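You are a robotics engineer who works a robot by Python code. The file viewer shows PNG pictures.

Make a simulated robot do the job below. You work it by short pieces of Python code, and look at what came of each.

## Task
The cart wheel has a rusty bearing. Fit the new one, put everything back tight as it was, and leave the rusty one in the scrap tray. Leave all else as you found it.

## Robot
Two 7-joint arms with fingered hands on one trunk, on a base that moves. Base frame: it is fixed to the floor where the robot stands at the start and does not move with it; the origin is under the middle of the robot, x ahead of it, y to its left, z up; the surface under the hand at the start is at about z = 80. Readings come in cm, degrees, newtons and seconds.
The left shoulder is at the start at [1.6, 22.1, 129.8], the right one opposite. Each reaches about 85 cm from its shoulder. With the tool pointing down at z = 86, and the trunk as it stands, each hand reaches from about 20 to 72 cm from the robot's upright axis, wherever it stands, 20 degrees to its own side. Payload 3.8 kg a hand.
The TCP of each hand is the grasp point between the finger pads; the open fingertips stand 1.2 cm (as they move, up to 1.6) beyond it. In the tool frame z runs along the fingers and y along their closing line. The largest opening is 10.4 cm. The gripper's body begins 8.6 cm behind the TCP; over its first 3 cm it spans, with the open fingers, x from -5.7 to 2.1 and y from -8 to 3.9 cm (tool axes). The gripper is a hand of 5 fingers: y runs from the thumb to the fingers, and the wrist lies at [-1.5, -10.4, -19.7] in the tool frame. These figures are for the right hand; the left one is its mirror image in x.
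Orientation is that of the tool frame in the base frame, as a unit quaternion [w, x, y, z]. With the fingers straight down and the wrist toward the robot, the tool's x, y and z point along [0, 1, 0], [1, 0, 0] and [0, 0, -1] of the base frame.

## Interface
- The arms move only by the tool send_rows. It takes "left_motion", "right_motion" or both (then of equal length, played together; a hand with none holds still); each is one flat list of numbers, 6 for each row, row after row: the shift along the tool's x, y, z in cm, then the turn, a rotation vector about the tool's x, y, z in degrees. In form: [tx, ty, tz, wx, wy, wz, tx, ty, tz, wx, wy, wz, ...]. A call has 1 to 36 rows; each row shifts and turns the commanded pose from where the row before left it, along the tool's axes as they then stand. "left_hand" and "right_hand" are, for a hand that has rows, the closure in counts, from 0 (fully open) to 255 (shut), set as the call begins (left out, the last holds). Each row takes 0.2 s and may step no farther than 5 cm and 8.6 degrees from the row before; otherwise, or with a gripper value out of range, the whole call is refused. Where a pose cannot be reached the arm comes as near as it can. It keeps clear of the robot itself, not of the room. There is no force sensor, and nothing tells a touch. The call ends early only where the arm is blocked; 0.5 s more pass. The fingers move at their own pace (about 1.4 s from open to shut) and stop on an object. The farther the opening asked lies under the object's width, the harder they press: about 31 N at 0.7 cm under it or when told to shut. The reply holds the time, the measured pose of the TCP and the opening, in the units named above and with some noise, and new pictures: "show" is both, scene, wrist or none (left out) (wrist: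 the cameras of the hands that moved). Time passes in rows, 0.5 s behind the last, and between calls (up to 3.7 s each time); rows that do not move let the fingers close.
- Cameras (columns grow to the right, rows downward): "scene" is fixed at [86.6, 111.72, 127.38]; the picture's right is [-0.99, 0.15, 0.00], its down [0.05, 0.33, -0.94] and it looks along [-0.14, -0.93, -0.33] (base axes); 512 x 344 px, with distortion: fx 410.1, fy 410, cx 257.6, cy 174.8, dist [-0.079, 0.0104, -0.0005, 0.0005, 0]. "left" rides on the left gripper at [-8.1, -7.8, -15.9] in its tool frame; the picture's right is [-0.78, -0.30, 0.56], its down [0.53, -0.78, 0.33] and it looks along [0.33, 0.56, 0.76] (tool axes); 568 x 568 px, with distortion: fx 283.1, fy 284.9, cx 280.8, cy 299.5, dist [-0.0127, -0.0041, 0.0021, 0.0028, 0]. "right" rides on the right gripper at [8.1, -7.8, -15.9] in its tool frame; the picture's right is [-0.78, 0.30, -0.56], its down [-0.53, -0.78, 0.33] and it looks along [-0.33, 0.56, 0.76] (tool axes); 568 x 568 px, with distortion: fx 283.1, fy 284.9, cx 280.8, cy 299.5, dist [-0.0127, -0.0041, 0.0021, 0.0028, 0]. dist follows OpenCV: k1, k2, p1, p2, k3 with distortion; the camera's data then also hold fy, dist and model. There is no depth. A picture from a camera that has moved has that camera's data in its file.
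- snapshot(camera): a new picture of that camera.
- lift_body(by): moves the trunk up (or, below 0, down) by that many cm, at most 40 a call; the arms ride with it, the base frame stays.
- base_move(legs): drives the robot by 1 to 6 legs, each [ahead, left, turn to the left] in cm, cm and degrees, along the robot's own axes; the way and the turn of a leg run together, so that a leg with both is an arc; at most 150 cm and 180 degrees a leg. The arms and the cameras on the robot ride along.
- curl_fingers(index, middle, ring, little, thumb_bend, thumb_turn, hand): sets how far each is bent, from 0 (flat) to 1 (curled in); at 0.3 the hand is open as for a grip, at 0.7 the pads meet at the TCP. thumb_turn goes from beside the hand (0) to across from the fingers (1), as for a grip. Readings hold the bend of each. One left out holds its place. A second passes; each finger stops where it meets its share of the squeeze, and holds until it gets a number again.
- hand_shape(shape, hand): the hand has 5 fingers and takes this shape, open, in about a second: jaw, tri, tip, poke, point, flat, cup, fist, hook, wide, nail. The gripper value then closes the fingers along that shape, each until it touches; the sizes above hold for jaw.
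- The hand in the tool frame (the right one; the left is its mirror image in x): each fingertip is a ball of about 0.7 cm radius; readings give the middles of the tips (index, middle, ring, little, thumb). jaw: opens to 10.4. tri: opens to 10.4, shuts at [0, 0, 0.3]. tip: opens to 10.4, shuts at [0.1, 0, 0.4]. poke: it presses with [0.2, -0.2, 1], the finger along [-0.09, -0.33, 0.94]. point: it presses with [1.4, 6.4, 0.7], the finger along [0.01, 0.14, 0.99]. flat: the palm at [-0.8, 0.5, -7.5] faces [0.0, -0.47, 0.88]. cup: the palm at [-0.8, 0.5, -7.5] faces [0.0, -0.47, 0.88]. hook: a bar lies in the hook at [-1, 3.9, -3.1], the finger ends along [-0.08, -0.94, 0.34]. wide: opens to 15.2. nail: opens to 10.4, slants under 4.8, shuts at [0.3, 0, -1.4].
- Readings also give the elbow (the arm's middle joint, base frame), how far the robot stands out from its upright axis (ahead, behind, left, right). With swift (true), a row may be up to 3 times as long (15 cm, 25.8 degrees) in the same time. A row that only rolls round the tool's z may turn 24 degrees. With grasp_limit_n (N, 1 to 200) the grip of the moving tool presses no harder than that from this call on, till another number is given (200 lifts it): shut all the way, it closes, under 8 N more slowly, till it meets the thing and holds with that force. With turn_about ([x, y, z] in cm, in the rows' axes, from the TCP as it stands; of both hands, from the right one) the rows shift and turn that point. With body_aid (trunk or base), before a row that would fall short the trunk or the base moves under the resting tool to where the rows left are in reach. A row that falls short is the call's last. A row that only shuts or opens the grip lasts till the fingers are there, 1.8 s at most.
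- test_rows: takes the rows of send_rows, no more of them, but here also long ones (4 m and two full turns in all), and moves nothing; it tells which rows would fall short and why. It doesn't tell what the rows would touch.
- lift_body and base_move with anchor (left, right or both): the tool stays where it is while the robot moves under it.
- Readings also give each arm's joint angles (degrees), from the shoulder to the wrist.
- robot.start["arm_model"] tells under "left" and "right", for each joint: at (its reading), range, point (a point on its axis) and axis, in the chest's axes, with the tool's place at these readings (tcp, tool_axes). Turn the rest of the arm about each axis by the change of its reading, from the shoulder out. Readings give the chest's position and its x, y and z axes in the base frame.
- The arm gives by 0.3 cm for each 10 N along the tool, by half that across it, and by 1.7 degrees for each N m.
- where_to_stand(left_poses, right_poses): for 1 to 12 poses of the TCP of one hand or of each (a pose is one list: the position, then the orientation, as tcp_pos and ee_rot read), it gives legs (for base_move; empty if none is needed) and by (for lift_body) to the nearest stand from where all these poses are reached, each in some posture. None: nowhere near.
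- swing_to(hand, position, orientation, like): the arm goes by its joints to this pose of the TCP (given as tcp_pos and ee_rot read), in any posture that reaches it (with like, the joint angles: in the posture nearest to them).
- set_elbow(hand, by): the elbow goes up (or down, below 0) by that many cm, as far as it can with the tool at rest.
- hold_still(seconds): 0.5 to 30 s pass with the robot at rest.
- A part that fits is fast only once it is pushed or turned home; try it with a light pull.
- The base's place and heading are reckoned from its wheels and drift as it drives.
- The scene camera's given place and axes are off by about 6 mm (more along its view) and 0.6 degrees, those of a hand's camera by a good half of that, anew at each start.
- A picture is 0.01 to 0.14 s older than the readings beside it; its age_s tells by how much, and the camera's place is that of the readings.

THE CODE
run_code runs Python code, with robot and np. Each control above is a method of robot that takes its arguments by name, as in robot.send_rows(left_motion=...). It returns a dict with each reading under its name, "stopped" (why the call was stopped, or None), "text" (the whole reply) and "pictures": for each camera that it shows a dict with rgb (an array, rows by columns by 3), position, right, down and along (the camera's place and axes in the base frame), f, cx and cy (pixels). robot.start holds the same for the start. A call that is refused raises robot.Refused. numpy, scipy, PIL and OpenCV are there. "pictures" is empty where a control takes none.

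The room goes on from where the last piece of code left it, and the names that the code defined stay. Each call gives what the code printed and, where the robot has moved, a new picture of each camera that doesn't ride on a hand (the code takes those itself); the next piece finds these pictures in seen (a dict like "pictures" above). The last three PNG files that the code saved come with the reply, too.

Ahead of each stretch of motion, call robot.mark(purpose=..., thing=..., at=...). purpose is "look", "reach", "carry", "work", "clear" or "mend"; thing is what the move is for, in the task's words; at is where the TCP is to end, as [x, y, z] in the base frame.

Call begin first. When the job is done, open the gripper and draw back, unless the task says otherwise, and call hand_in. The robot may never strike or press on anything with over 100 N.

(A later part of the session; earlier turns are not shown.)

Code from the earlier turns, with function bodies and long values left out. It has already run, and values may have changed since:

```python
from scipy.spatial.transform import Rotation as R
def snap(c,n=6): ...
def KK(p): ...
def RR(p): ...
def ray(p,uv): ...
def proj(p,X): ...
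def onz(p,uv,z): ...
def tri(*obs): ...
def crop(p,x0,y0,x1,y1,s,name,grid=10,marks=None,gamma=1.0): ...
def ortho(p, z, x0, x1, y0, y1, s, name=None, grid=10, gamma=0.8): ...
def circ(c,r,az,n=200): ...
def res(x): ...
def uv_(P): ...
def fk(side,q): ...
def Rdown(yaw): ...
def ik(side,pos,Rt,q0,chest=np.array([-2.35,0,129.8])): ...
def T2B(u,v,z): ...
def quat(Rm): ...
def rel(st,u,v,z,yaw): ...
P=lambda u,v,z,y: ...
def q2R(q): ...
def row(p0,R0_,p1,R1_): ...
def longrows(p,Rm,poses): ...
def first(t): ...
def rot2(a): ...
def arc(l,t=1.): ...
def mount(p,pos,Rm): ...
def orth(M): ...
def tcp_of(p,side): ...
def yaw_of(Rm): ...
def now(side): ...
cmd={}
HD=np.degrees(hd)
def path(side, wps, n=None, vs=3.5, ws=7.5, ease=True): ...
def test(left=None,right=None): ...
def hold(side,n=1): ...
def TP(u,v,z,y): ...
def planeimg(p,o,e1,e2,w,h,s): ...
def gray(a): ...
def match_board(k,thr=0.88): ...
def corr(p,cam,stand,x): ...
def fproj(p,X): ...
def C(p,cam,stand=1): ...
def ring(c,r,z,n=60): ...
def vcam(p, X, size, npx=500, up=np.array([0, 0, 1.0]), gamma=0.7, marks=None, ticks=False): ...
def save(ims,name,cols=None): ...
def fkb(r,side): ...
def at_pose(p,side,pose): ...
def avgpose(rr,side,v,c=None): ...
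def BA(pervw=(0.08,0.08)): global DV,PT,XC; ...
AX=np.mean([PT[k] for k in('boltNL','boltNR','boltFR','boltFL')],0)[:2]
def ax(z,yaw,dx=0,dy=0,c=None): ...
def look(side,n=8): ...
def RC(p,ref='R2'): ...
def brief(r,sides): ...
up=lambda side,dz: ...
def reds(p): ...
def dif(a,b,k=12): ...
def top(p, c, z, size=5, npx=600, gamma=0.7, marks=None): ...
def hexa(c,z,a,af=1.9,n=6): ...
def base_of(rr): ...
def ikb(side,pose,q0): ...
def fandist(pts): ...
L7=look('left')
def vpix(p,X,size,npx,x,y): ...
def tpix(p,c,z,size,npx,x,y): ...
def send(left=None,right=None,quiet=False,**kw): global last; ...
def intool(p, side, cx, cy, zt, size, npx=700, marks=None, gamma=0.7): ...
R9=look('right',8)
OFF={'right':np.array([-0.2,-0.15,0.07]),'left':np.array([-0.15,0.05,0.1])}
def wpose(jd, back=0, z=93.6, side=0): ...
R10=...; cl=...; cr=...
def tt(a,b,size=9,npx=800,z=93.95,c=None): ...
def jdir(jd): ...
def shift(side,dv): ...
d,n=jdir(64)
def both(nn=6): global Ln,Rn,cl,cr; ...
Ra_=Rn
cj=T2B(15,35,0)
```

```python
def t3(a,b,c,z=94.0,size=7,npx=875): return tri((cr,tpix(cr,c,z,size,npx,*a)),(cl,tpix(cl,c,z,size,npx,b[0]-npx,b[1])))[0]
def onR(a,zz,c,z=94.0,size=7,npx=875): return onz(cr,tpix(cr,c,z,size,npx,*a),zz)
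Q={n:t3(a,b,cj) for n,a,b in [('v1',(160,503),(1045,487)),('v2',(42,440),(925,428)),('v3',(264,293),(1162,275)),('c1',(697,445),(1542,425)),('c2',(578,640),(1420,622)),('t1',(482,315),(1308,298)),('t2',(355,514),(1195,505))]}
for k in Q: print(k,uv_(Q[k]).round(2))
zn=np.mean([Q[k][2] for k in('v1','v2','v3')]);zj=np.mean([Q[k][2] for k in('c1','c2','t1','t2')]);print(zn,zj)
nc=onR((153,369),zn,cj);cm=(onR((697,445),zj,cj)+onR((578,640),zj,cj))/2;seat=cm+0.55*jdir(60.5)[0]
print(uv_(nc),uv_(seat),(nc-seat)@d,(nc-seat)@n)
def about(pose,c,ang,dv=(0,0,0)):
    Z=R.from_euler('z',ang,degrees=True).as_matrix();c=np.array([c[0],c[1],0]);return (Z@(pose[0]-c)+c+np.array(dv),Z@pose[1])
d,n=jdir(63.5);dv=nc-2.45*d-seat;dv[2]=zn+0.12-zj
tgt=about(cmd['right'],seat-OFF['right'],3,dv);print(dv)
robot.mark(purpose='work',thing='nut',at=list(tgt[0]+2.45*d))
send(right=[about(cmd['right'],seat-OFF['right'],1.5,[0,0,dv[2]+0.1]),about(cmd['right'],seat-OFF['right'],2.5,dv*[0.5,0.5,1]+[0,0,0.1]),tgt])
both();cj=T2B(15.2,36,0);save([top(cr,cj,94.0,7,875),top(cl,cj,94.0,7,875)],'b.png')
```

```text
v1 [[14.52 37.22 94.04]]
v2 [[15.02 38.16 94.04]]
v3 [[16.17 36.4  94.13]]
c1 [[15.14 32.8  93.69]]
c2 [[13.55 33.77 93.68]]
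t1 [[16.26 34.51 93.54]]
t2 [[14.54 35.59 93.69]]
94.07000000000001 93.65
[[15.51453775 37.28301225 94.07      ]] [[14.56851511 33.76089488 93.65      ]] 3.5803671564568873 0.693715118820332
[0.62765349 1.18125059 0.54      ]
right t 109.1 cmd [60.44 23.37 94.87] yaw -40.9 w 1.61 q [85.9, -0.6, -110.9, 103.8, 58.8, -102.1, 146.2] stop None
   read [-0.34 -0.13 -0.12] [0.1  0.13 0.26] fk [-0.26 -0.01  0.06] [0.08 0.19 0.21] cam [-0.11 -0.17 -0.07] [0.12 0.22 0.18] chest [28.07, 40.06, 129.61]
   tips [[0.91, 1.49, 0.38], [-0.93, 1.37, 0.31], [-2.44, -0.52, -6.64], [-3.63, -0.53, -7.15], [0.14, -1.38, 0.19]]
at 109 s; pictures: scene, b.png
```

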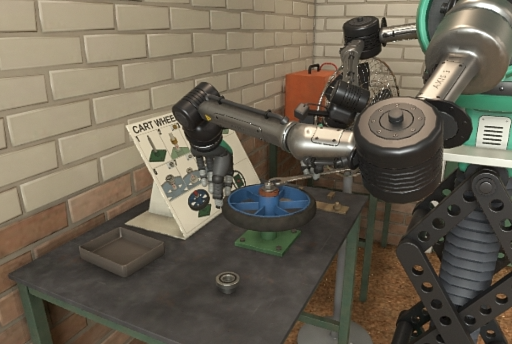

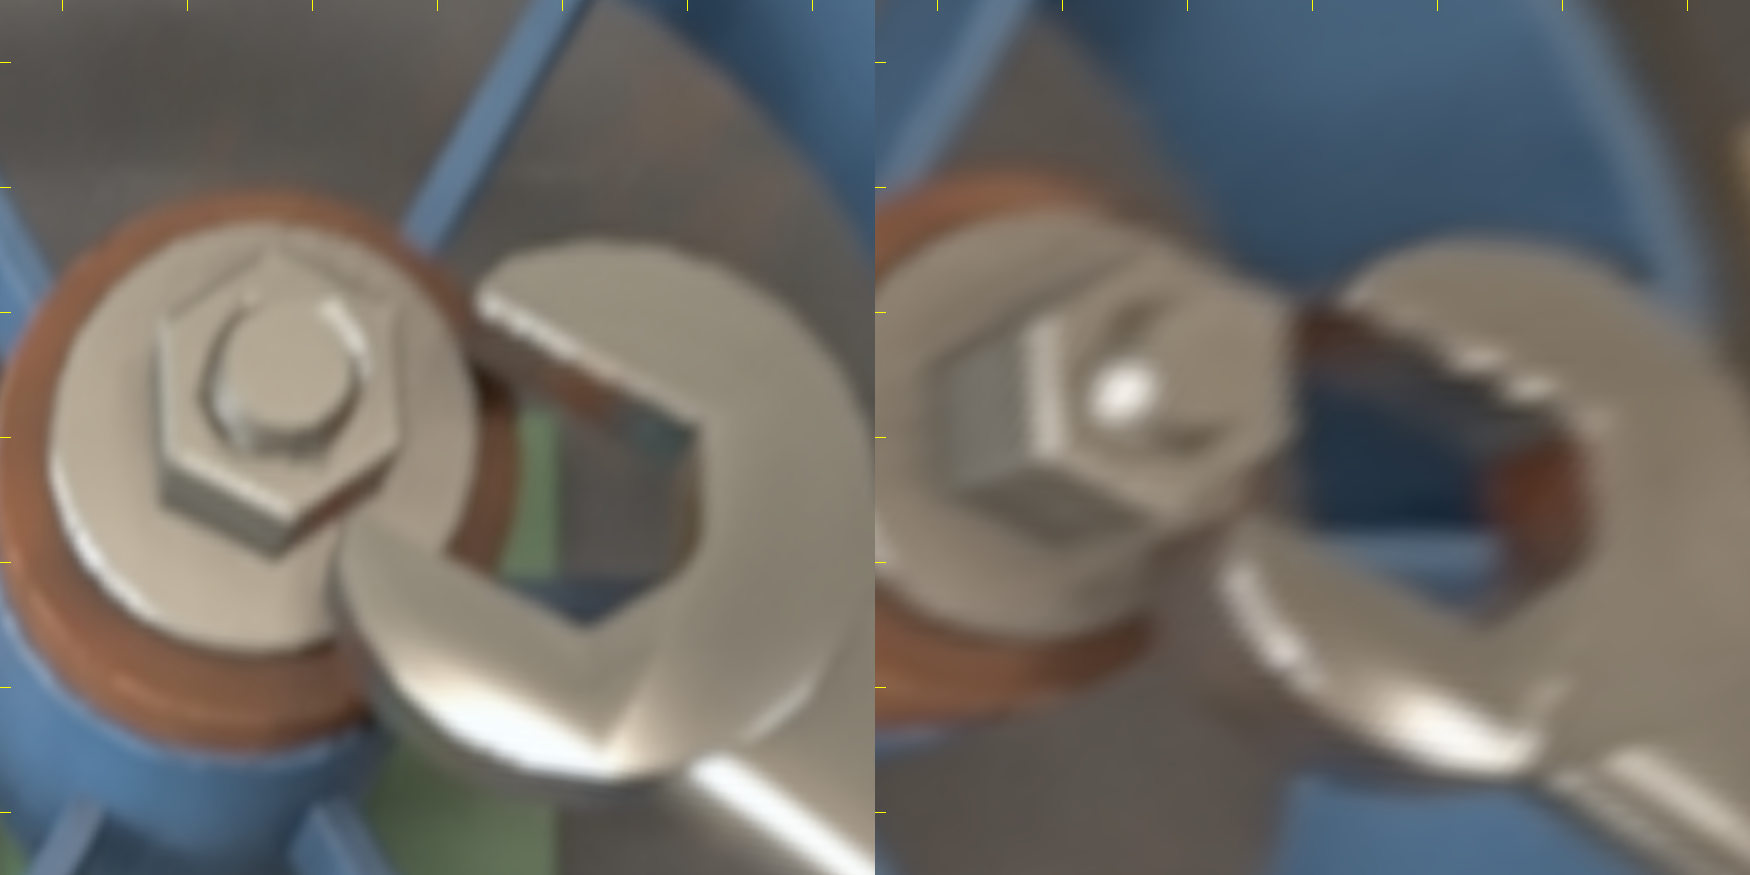

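```python
robot.mark(purpose='work',thing='nut',at=list(cmd['right'][0]+2.55*d+0.26*n))
send(right=[shift('right',0.1*d+0.26*n),shift('right',0.4*d+0.26*n),shift('right',0.75*d+0.26*n),shift('right',1.05*d+0.26*n)])
both();cj=T2B(15.2,36.6,0);save([top(cr,cj,94.0,7,875),top(cl,cj,94.0,7,875)],'b.png')
```

```text
right t 110.4 cmd [61.23 24.11 94.87] yaw -40.9 w 1.64 q [84.4, -1.9, -109.8, 101.8, 58.0, -103.4, 145.5] stop None
   read [-0.53 -0.08 -0.03] [-0.01  0.11 -0.1 ] fk [-0.62 -0.23 -0.  ] [-0.15  0.15 -0.11] cam [-0.54 -0.04 -0.04] [-0.13  0.18  0.05] chest [27.92, 39.95, 129.53]
   tips [[0.81, 1.47, 0.36], [-0.93, 1.37, 0.31], [-2.44, -0.52, -6.64], [-3.63, -0.53, -7.15], [-0.02, -1.49, 0.17]]
at 110 s; pictures: scene, b.png
```

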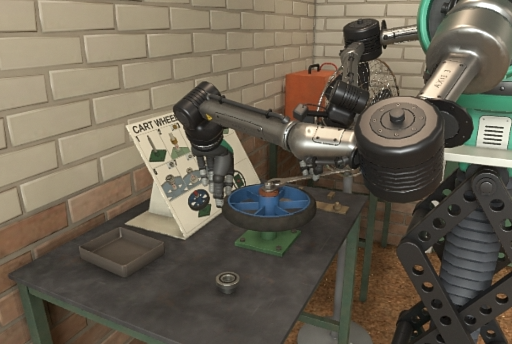

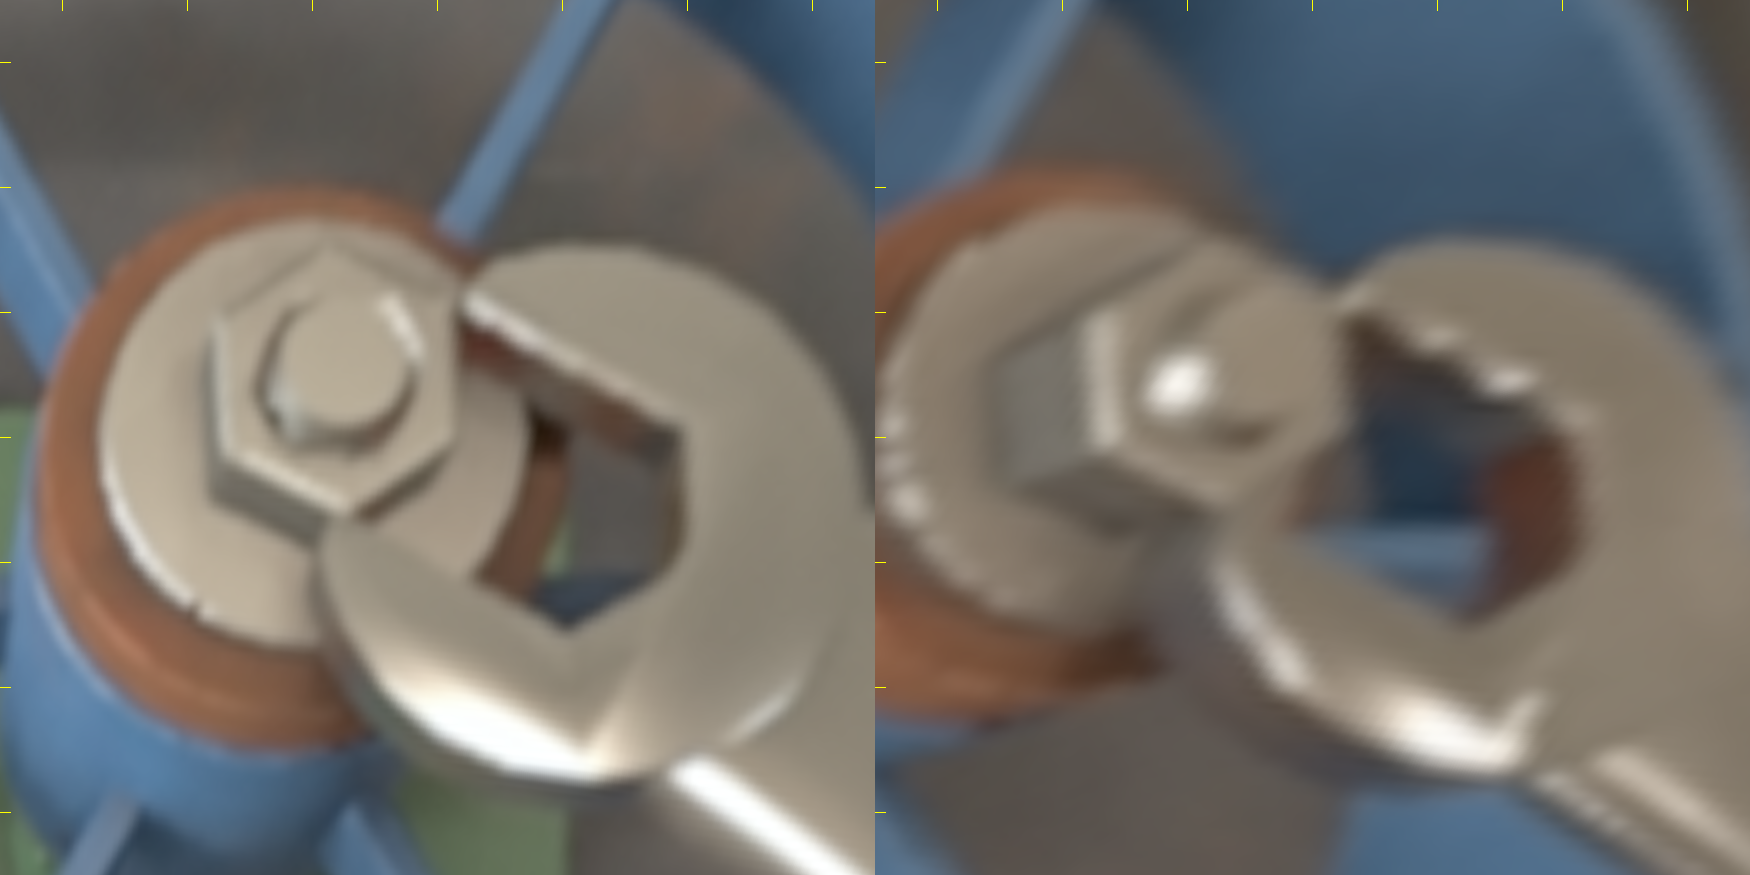

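```python
send(right=[shift('right',-0.35*d-0.03*n),shift('right',-0.62*d-0.07*n)])
both(10);cj=T2B(15.2,36.6,0);save([top(cr,cj,94.0,4.5,900),top(cl,cj,94.0,4.5,900)],'b.png')
```

```text
right t 111.4 cmd [60.72 23.74 94.87] yaw -40.9 w 1.53 q [84.5, -0.8, -110.0, 103.3, 57.5, -103.3, 146.0] stop None
   read [-0.33 -0.14 -0.05] [ 0.03 -0.23  0.13] fk [-0.36 -0.13  0.1 ] [-0.04 -0.14  0.02] cam [-0.29 -0.09 -0.17] [ 0.02 -0.08  0.14] chest [28.09, 40.02, 129.67]
   tips [[0.81, 1.47, 0.36], [-0.93, 1.37, 0.31], [-2.44, -0.52, -6.64], [-3.63, -0.53, -7.15], [-0.02, -1.52, 0.16]]
at 111 s; pictures: scene, b.png
```

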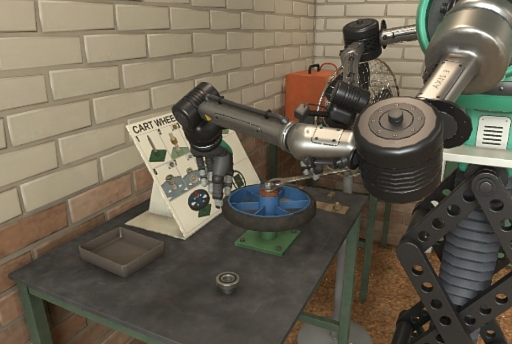

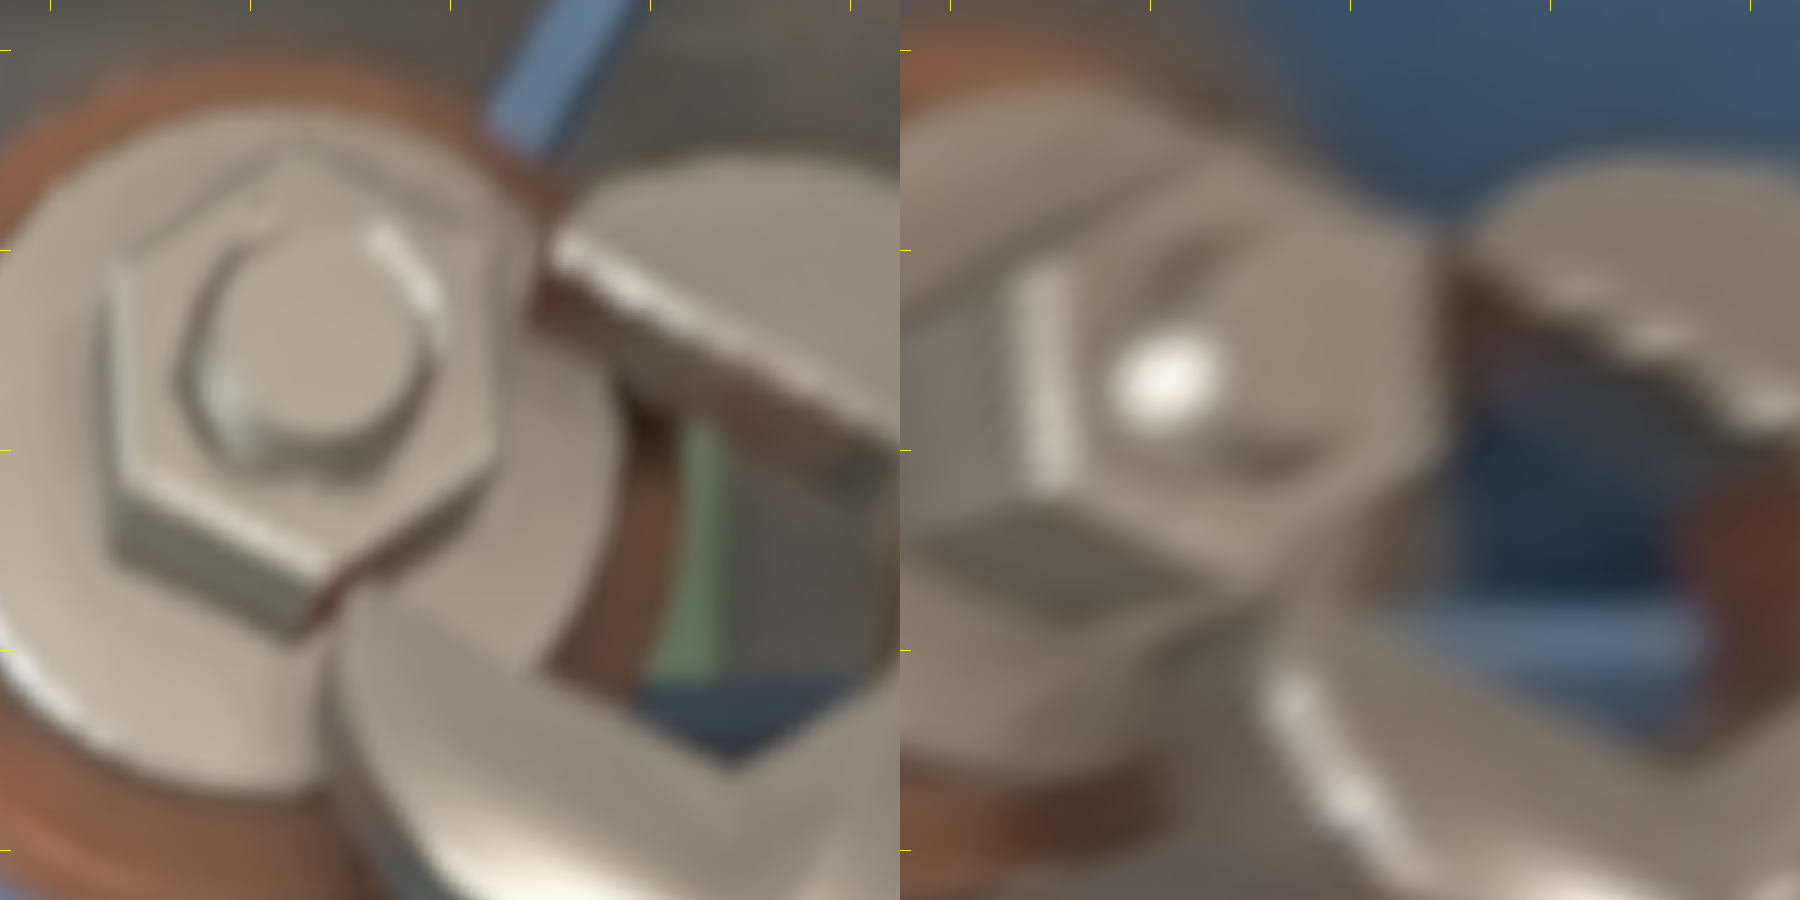

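```python
def rot_about(pose,c,axis,ang):
    Z=R.from_rotvec(np.array(axis)*np.radians(ang)).as_matrix();return (Z@(pose[0]-c)+c,Z@pose[1])
NC=np.r_[nc[:2],93.8]-OFF['right']
b=rot_about(cmd['right'],NC-2.2*d,d,-2.0)
sh=lambda b,a,l,z=0:(b[0]+a*d+l*n+[0,0,z],b[1])
seq=[(0.0,0.02),(0.25,0.03),(0.36,0.08),(0.42,0.16),(0.45,0.25),(0.48,0.14),(0.5,0.02),(0.52,-0.08),(0.55,0.02),(0.58,0.1)]
send(right=[sh(b,*s) for s in seq])
both(10);save([top(cr,cj,94.0,4.5,900),top(cl,cj,94.0,4.5,900)],'b.png')
```

```text
right t 113.8 cmd [61.16 24.15 94.78] yaw -40.9 w 1.66 q [80.1, -1.5, -107.3, 101.7, 52.9, -108.1, 144.2] stop None
   read [-0.55 -0.16  0.  ] [ 0.09  0.41 -0.21] fk [-0.62 -0.17 -0.02] [-0.01  0.43 -0.25] cam [-0.48 -0.13 -0.04] [ 0.08  0.29 -0.11] chest [27.94, 39.95, 129.37]
   tips [[0.89, 1.52, 0.31], [-0.84, 1.44, 0.42], [-2.44, -0.52, -6.64], [-3.63, -0.53, -7.15], [-0.02, -1.52, 0.16]]
at 114 s; pictures: scene, b.png
```

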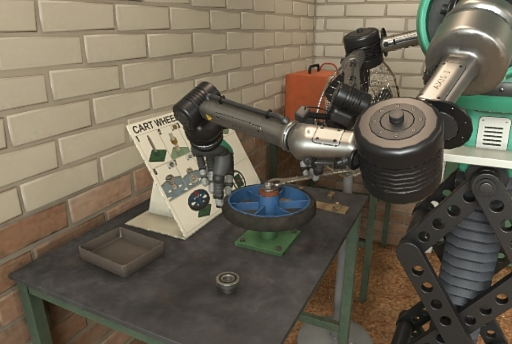

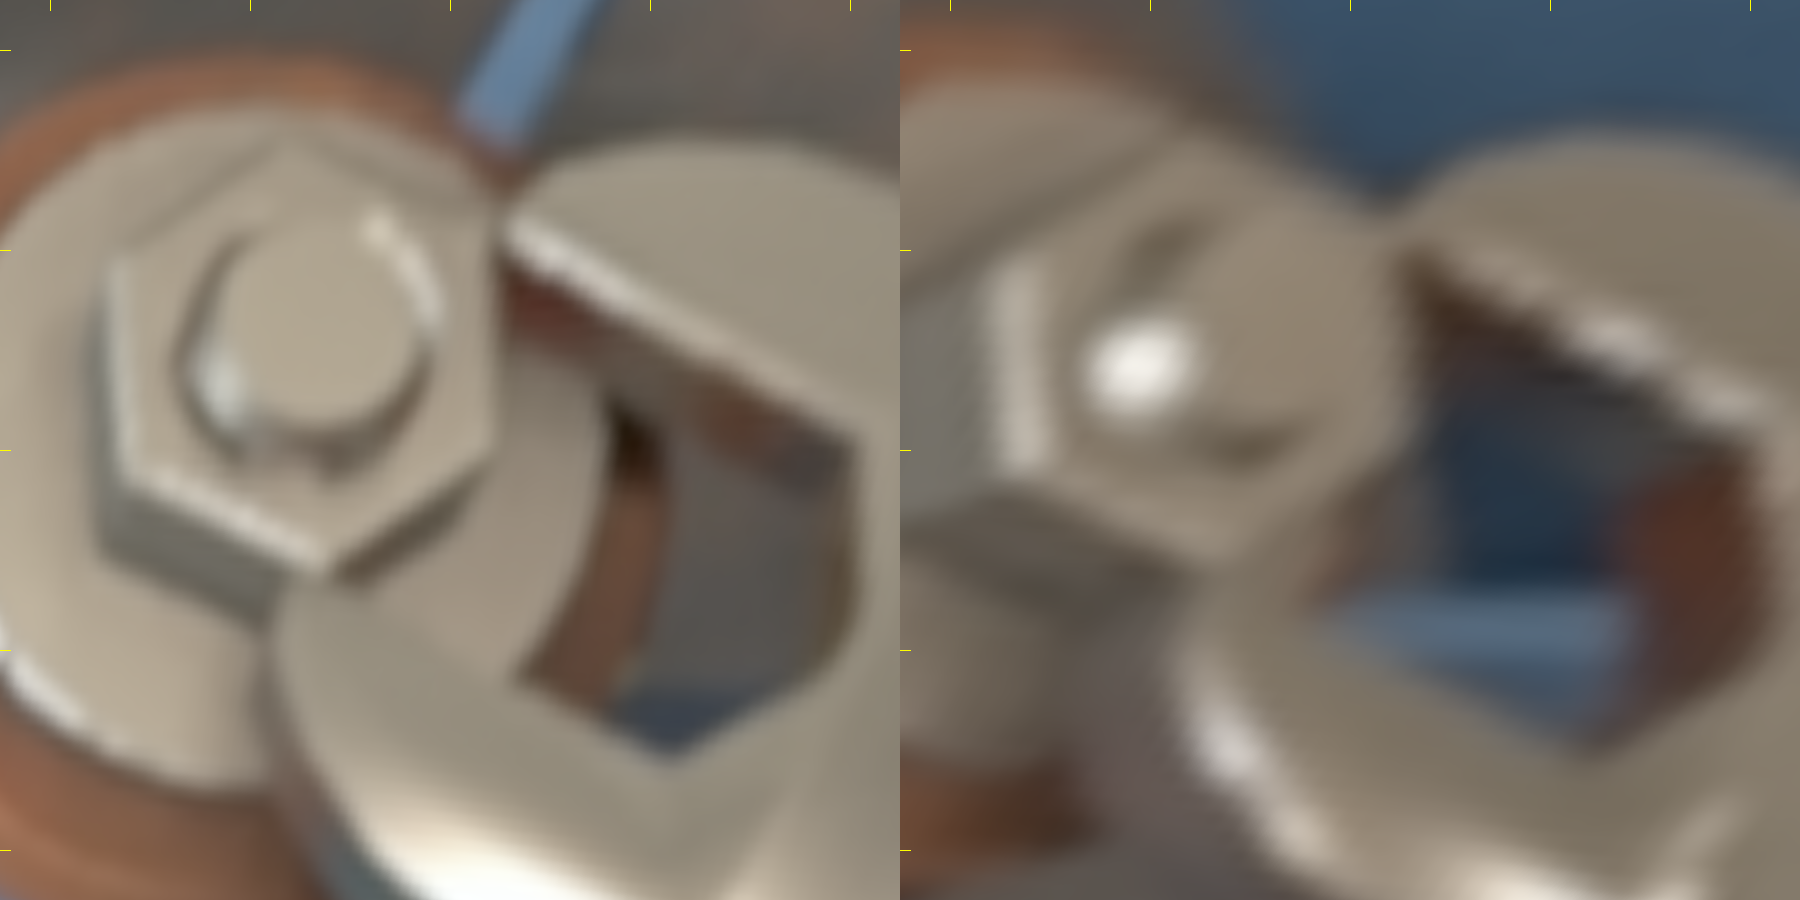

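```python
b=cmd['right'];Z=np.array([0,0,1.])
def tw(b,a,l,ang,z=0):
    p=sh(b,a,l,z);return (p[0],R.from_euler('z',ang,degrees=True).as_matrix()@p[1])
send(right=[tw(b,-0.15,0.2,-2.2),tw(b,-0.24,0.45,-5),tw(b,-0.26,0.55,-6),tw(b,-0.1,0.55,-6),tw(b,0.1,0.5,-5.5),tw(b,0.25,0.4,-4.5)])
both(10);save([top(cr,cj,94.0,4.5,900),top(cl,cj,94.0,4.5,900)],'b.png')
```

```text
right t 115.5 cmd [61.18 24.62 94.78] yaw -45.4 w 1.55 q [72.9, -1.9, -102.2, 99.1, 47.5, -114.6, 143.6] stop None
   read [-0.54 -0.04  0.06] [-0.21  0.31  0.02] fk [-0.52 -0.03  0.18] [-0.24  0.3  -0.04] cam [-0.59 -0.1  -0.1 ] [-0.19  0.3   0.01] chest [28.07, 40.05, 129.63]
   tips [[0.89, 1.52, 0.31], [-0.84, 1.44, 0.42], [-2.44, -0.52, -6.64], [-3.63, -0.53, -7.15], [-0.12, -1.4, 0.15]]
at 116 s; pictures: scene, b.png
```

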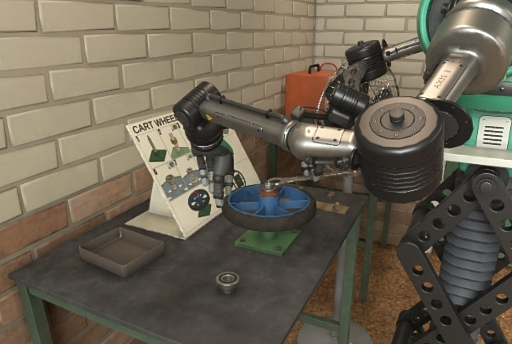

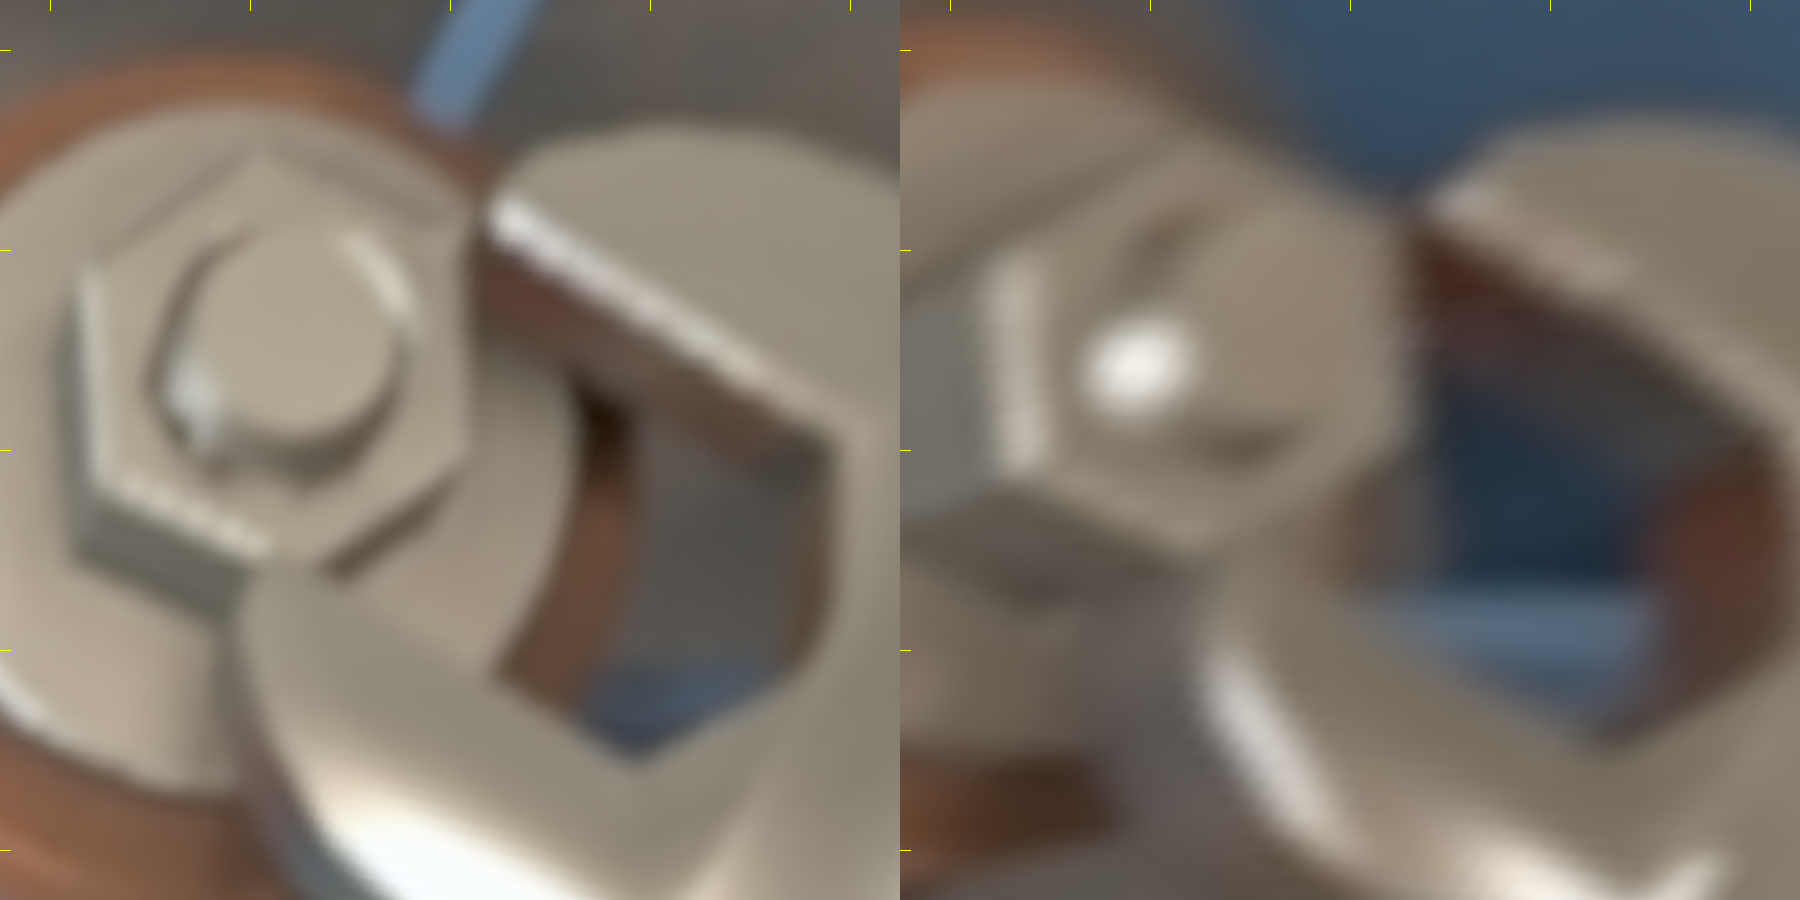

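```python
b=cmd['right']
p1=tw(b,-0.4,-0.1,1.5);p2=rot_about(tw(b,-0.75,-0.3,3.6,0.2),NC-2.3*d,d,-2.5)
send(right=[p1,p2,p2])
both(12);save([top(cr,cj,94.2,4.5,900),top(cl,cj,94.2,4.5,900)],'b.png')
save([intool(p,'right',8.7,-0.5,-0.15,5.5,825) for p in(R9,Rn)],'a.png')
```

```text
right t 116.5 cmd [60.65 24.04 94.85] yaw -41.8 w 1.57 q [74.3, -0.8, -104.3, 102.5, 44.9, -114.1, 142.8] stop None
   read [-0.24  0.11  0.18] [-0.05 -0.15  0.37] fk [-0.25  0.11  0.27] [-0.14 -0.26  0.31] cam [-0.16 -0.12  0.12] [-0.16 -0.17  0.48] chest [28.06, 40.11, 129.56]
   tips [[0.89, 1.52, 0.31], [-0.88, 1.4, 0.38], [-2.44, -0.52, -6.64], [-3.63, -0.53, -7.15], [0.14, -1.43, 0.2]]
at 117 s; pictures: scene, b.png, a.png
```

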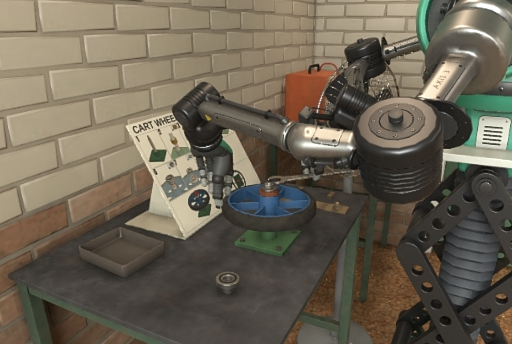

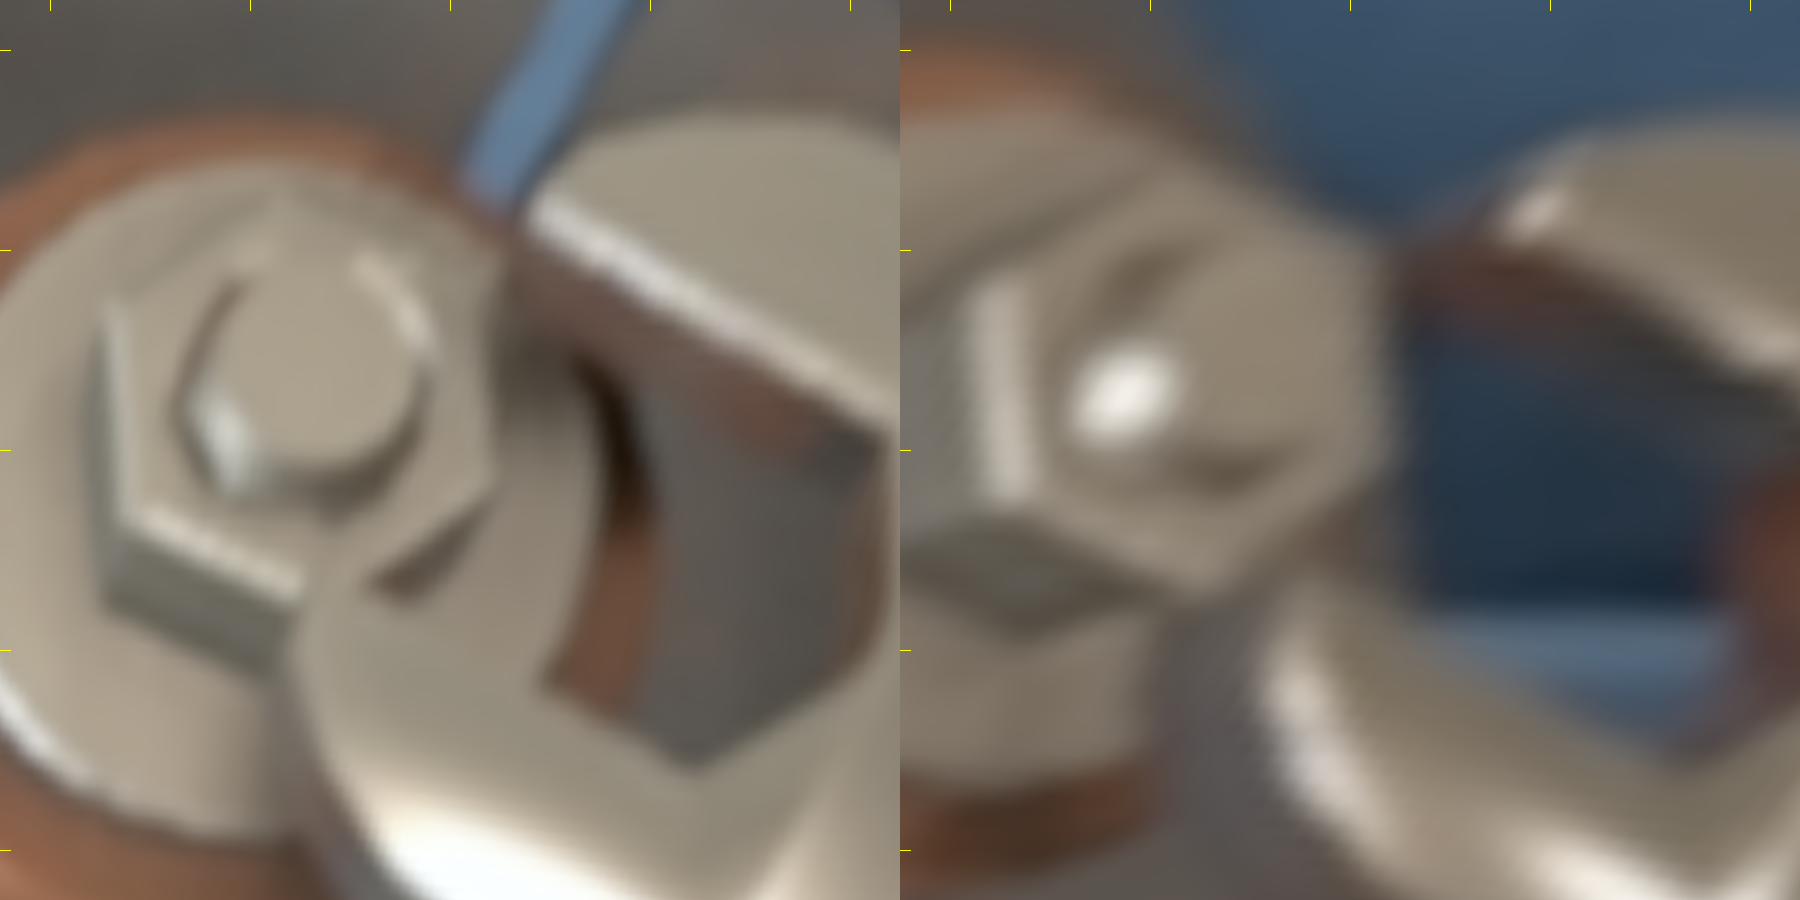

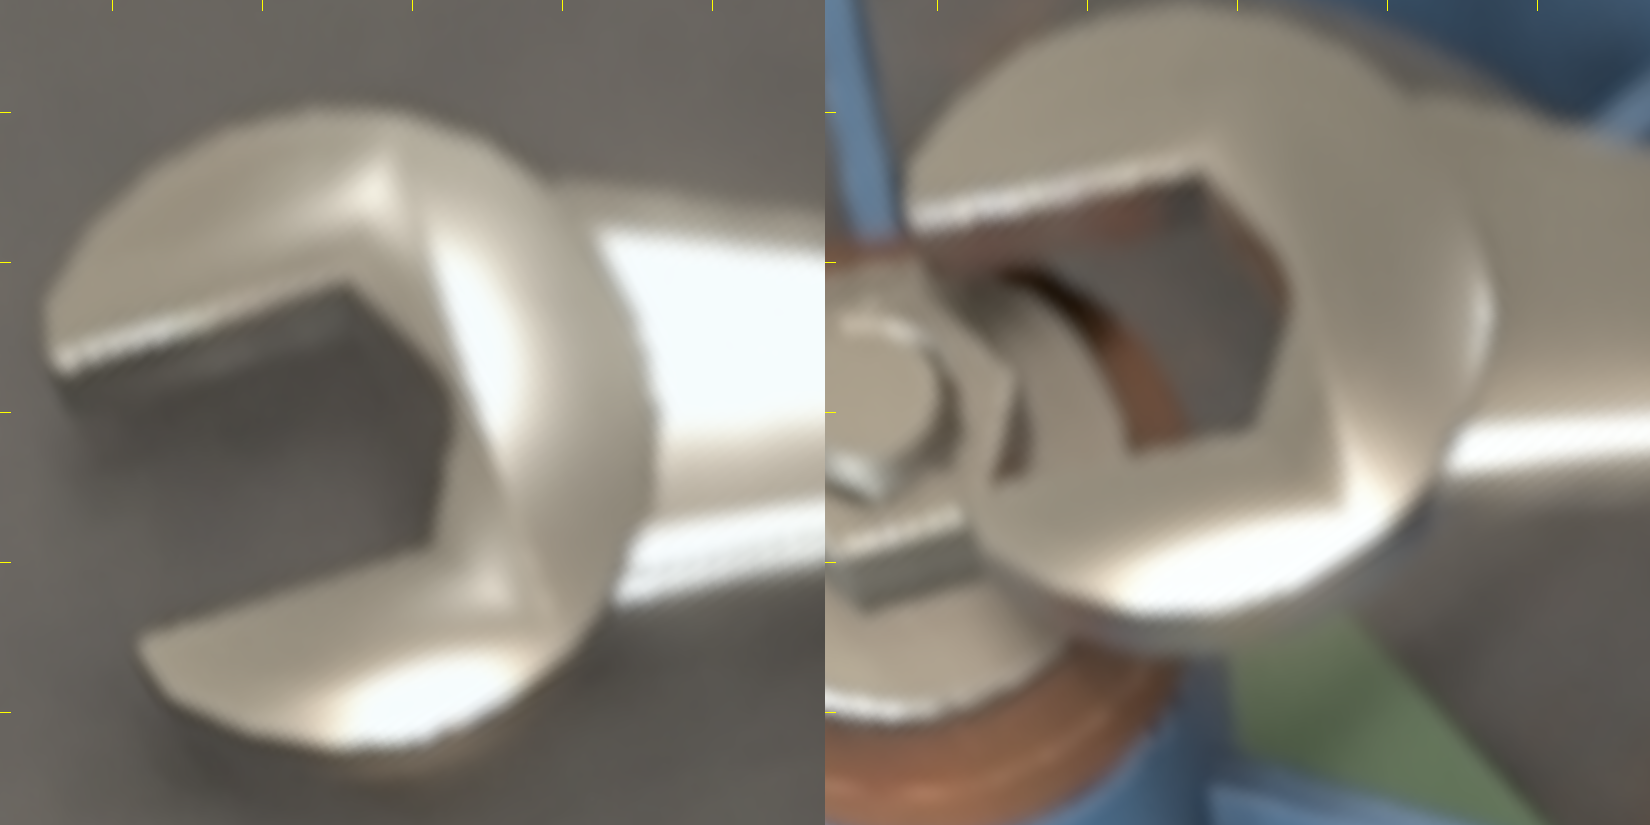

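```python
b=rot_about(cmd['right'],NC-0.6*d,Z,1.5)
send(right=[sh(b,-0.05,0.09),sh(b,0,0.09),sh(b,0.2,0.09),sh(b,0.4,0.09),sh(b,0.6,0.09)])
both(12);save([top(cr,cj,94.2,4.5,900),top(cl,cj,94.2,4.5,900)],'b.png')
```

```text
right t 117.9 cmd [61.2  24.13 94.85] yaw -40.3 w 1.59 q [74.4, -1.0, -104.5, 101.9, 44.4, -113.1, 141.5] stop None
   read [-0.39 -0.18  0.02] [-0.07 -0.12 -0.09] fk [-0.42  0.08  0.1 ] [-0.06 -0.17 -0.02] cam [-0.34 -0.15 -0.12] [-0.03 -0.21 -0.04] chest [28.03, 40.09, 129.56]
   tips [[0.89, 1.52, 0.31], [-0.88, 1.4, 0.38], [-2.44, -0.52, -6.64], [-3.63, -0.53, -7.15], [0.14, -1.43, 0.2]]
at 118 s; pictures: scene, b.png
```

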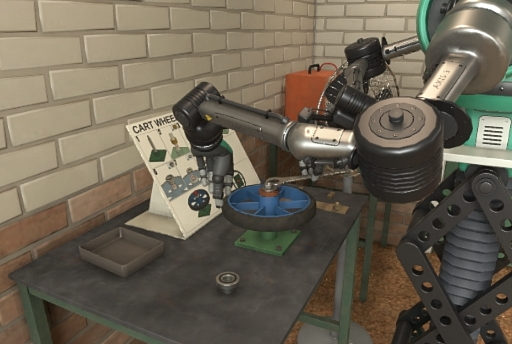

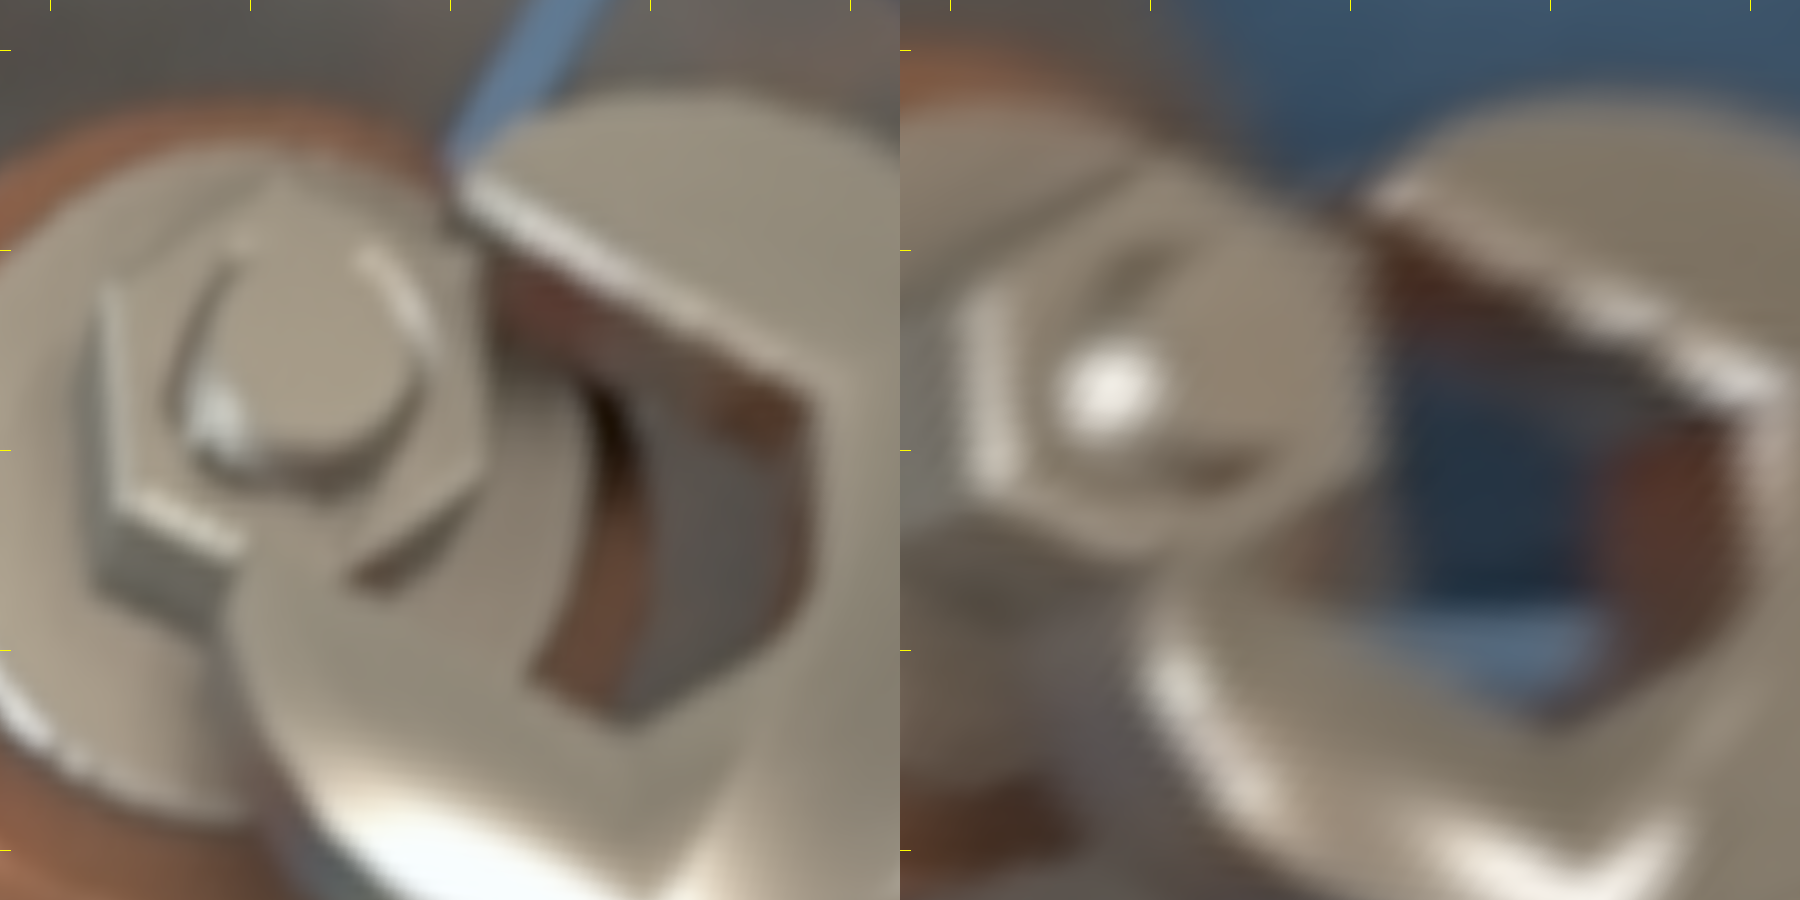

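```python
b=cmd['right']
send(right=[sh(b,0.2,0),sh(b,0.45,0),sh(b,0.7,0)])
both(8);save([top(cr,cj,94.2,4.5,900),top(cl,cj,94.2,4.5,900)],'b.png')
```

```text
right t 119.0 cmd [61.81 24.47 94.85] yaw -40.3 w 1.66 q [73.0, -1.7, -103.6, 100.0, 43.1, -113.6, 140.0] stop None
   read [-0.61 -0.25 -0.06] [-0.33  0.07 -0.22] fk [-0.64 -0.33  0.05] [-0.24  0.07 -0.27] cam [-0.62 -0.43 -0.06] [-0.22  0.16 -0.18] chest [27.86, 39.88, 129.68]
   tips [[0.76, 1.63, 0.45], [-0.88, 1.4, 0.38], [-2.44, -0.52, -6.64], [-3.63, -0.53, -7.15], [-0.17, -1.44, 0.17]]
at 119 s; pictures: scene, b.png
```

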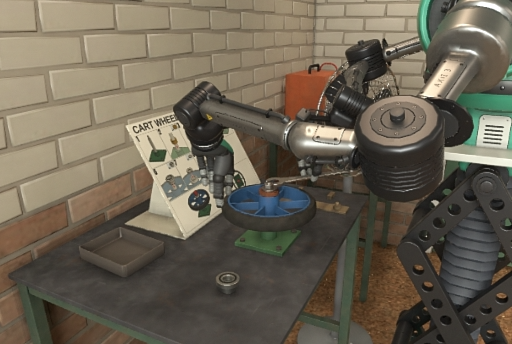

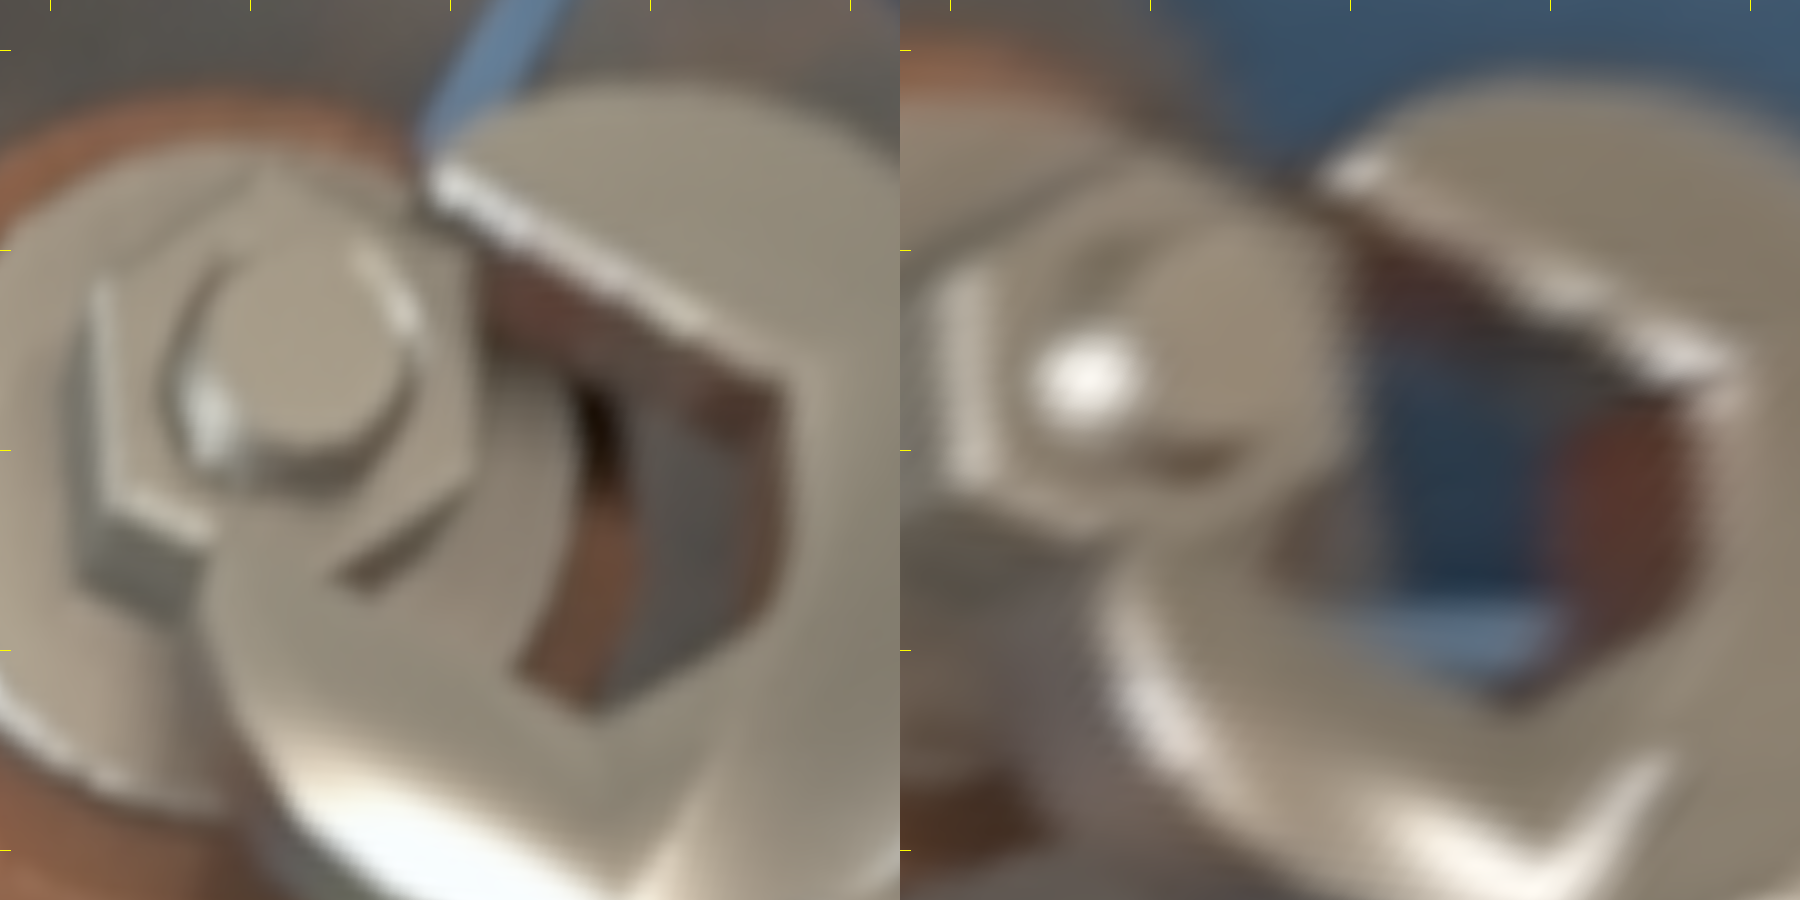

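```python
b=cmd['right']
orb=lambda b,ang,a,z=0:rot_about(sh(b,a,0,z),NC,Z,ang)
send(right=[orb(b,0.6,-0.3),orb(b,1.5,-0.3),orb(b,2.5,-0.25),orb(b,3.5,-0.2),orb(b,2.5,-0.1),orb(b,1.5,0.0)])
both(8);save([top(cr,cj,94.2,4.5,900),top(cl,cj,94.2,4.5,900)],'b.png')
```

```text
right t 120.8 cmd [61.87 24.21 94.85] yaw -38.8 w 1.62 q [73.4, -0.8, -103.8, 100.8, 42.3, -112.2, 138.4] stop None
   read [-0.2  -0.3   0.02] [ 0.01 -0.04  0.14] fk [-0.24 -0.2  -0.07] [0.03 0.01 0.13] cam [-0.16 -0.17 -0.07] [0.03 0.01 0.3 ] chest [28.11, 39.98, 129.62]
   tips [[0.92, 1.52, 0.46], [-0.88, 1.4, 0.38], [-2.44, -0.52, -6.64], [-3.63, -0.53, -7.15], [0.02, -1.37, 0.2]]
at 121 s; pictures: scene, b.png
```

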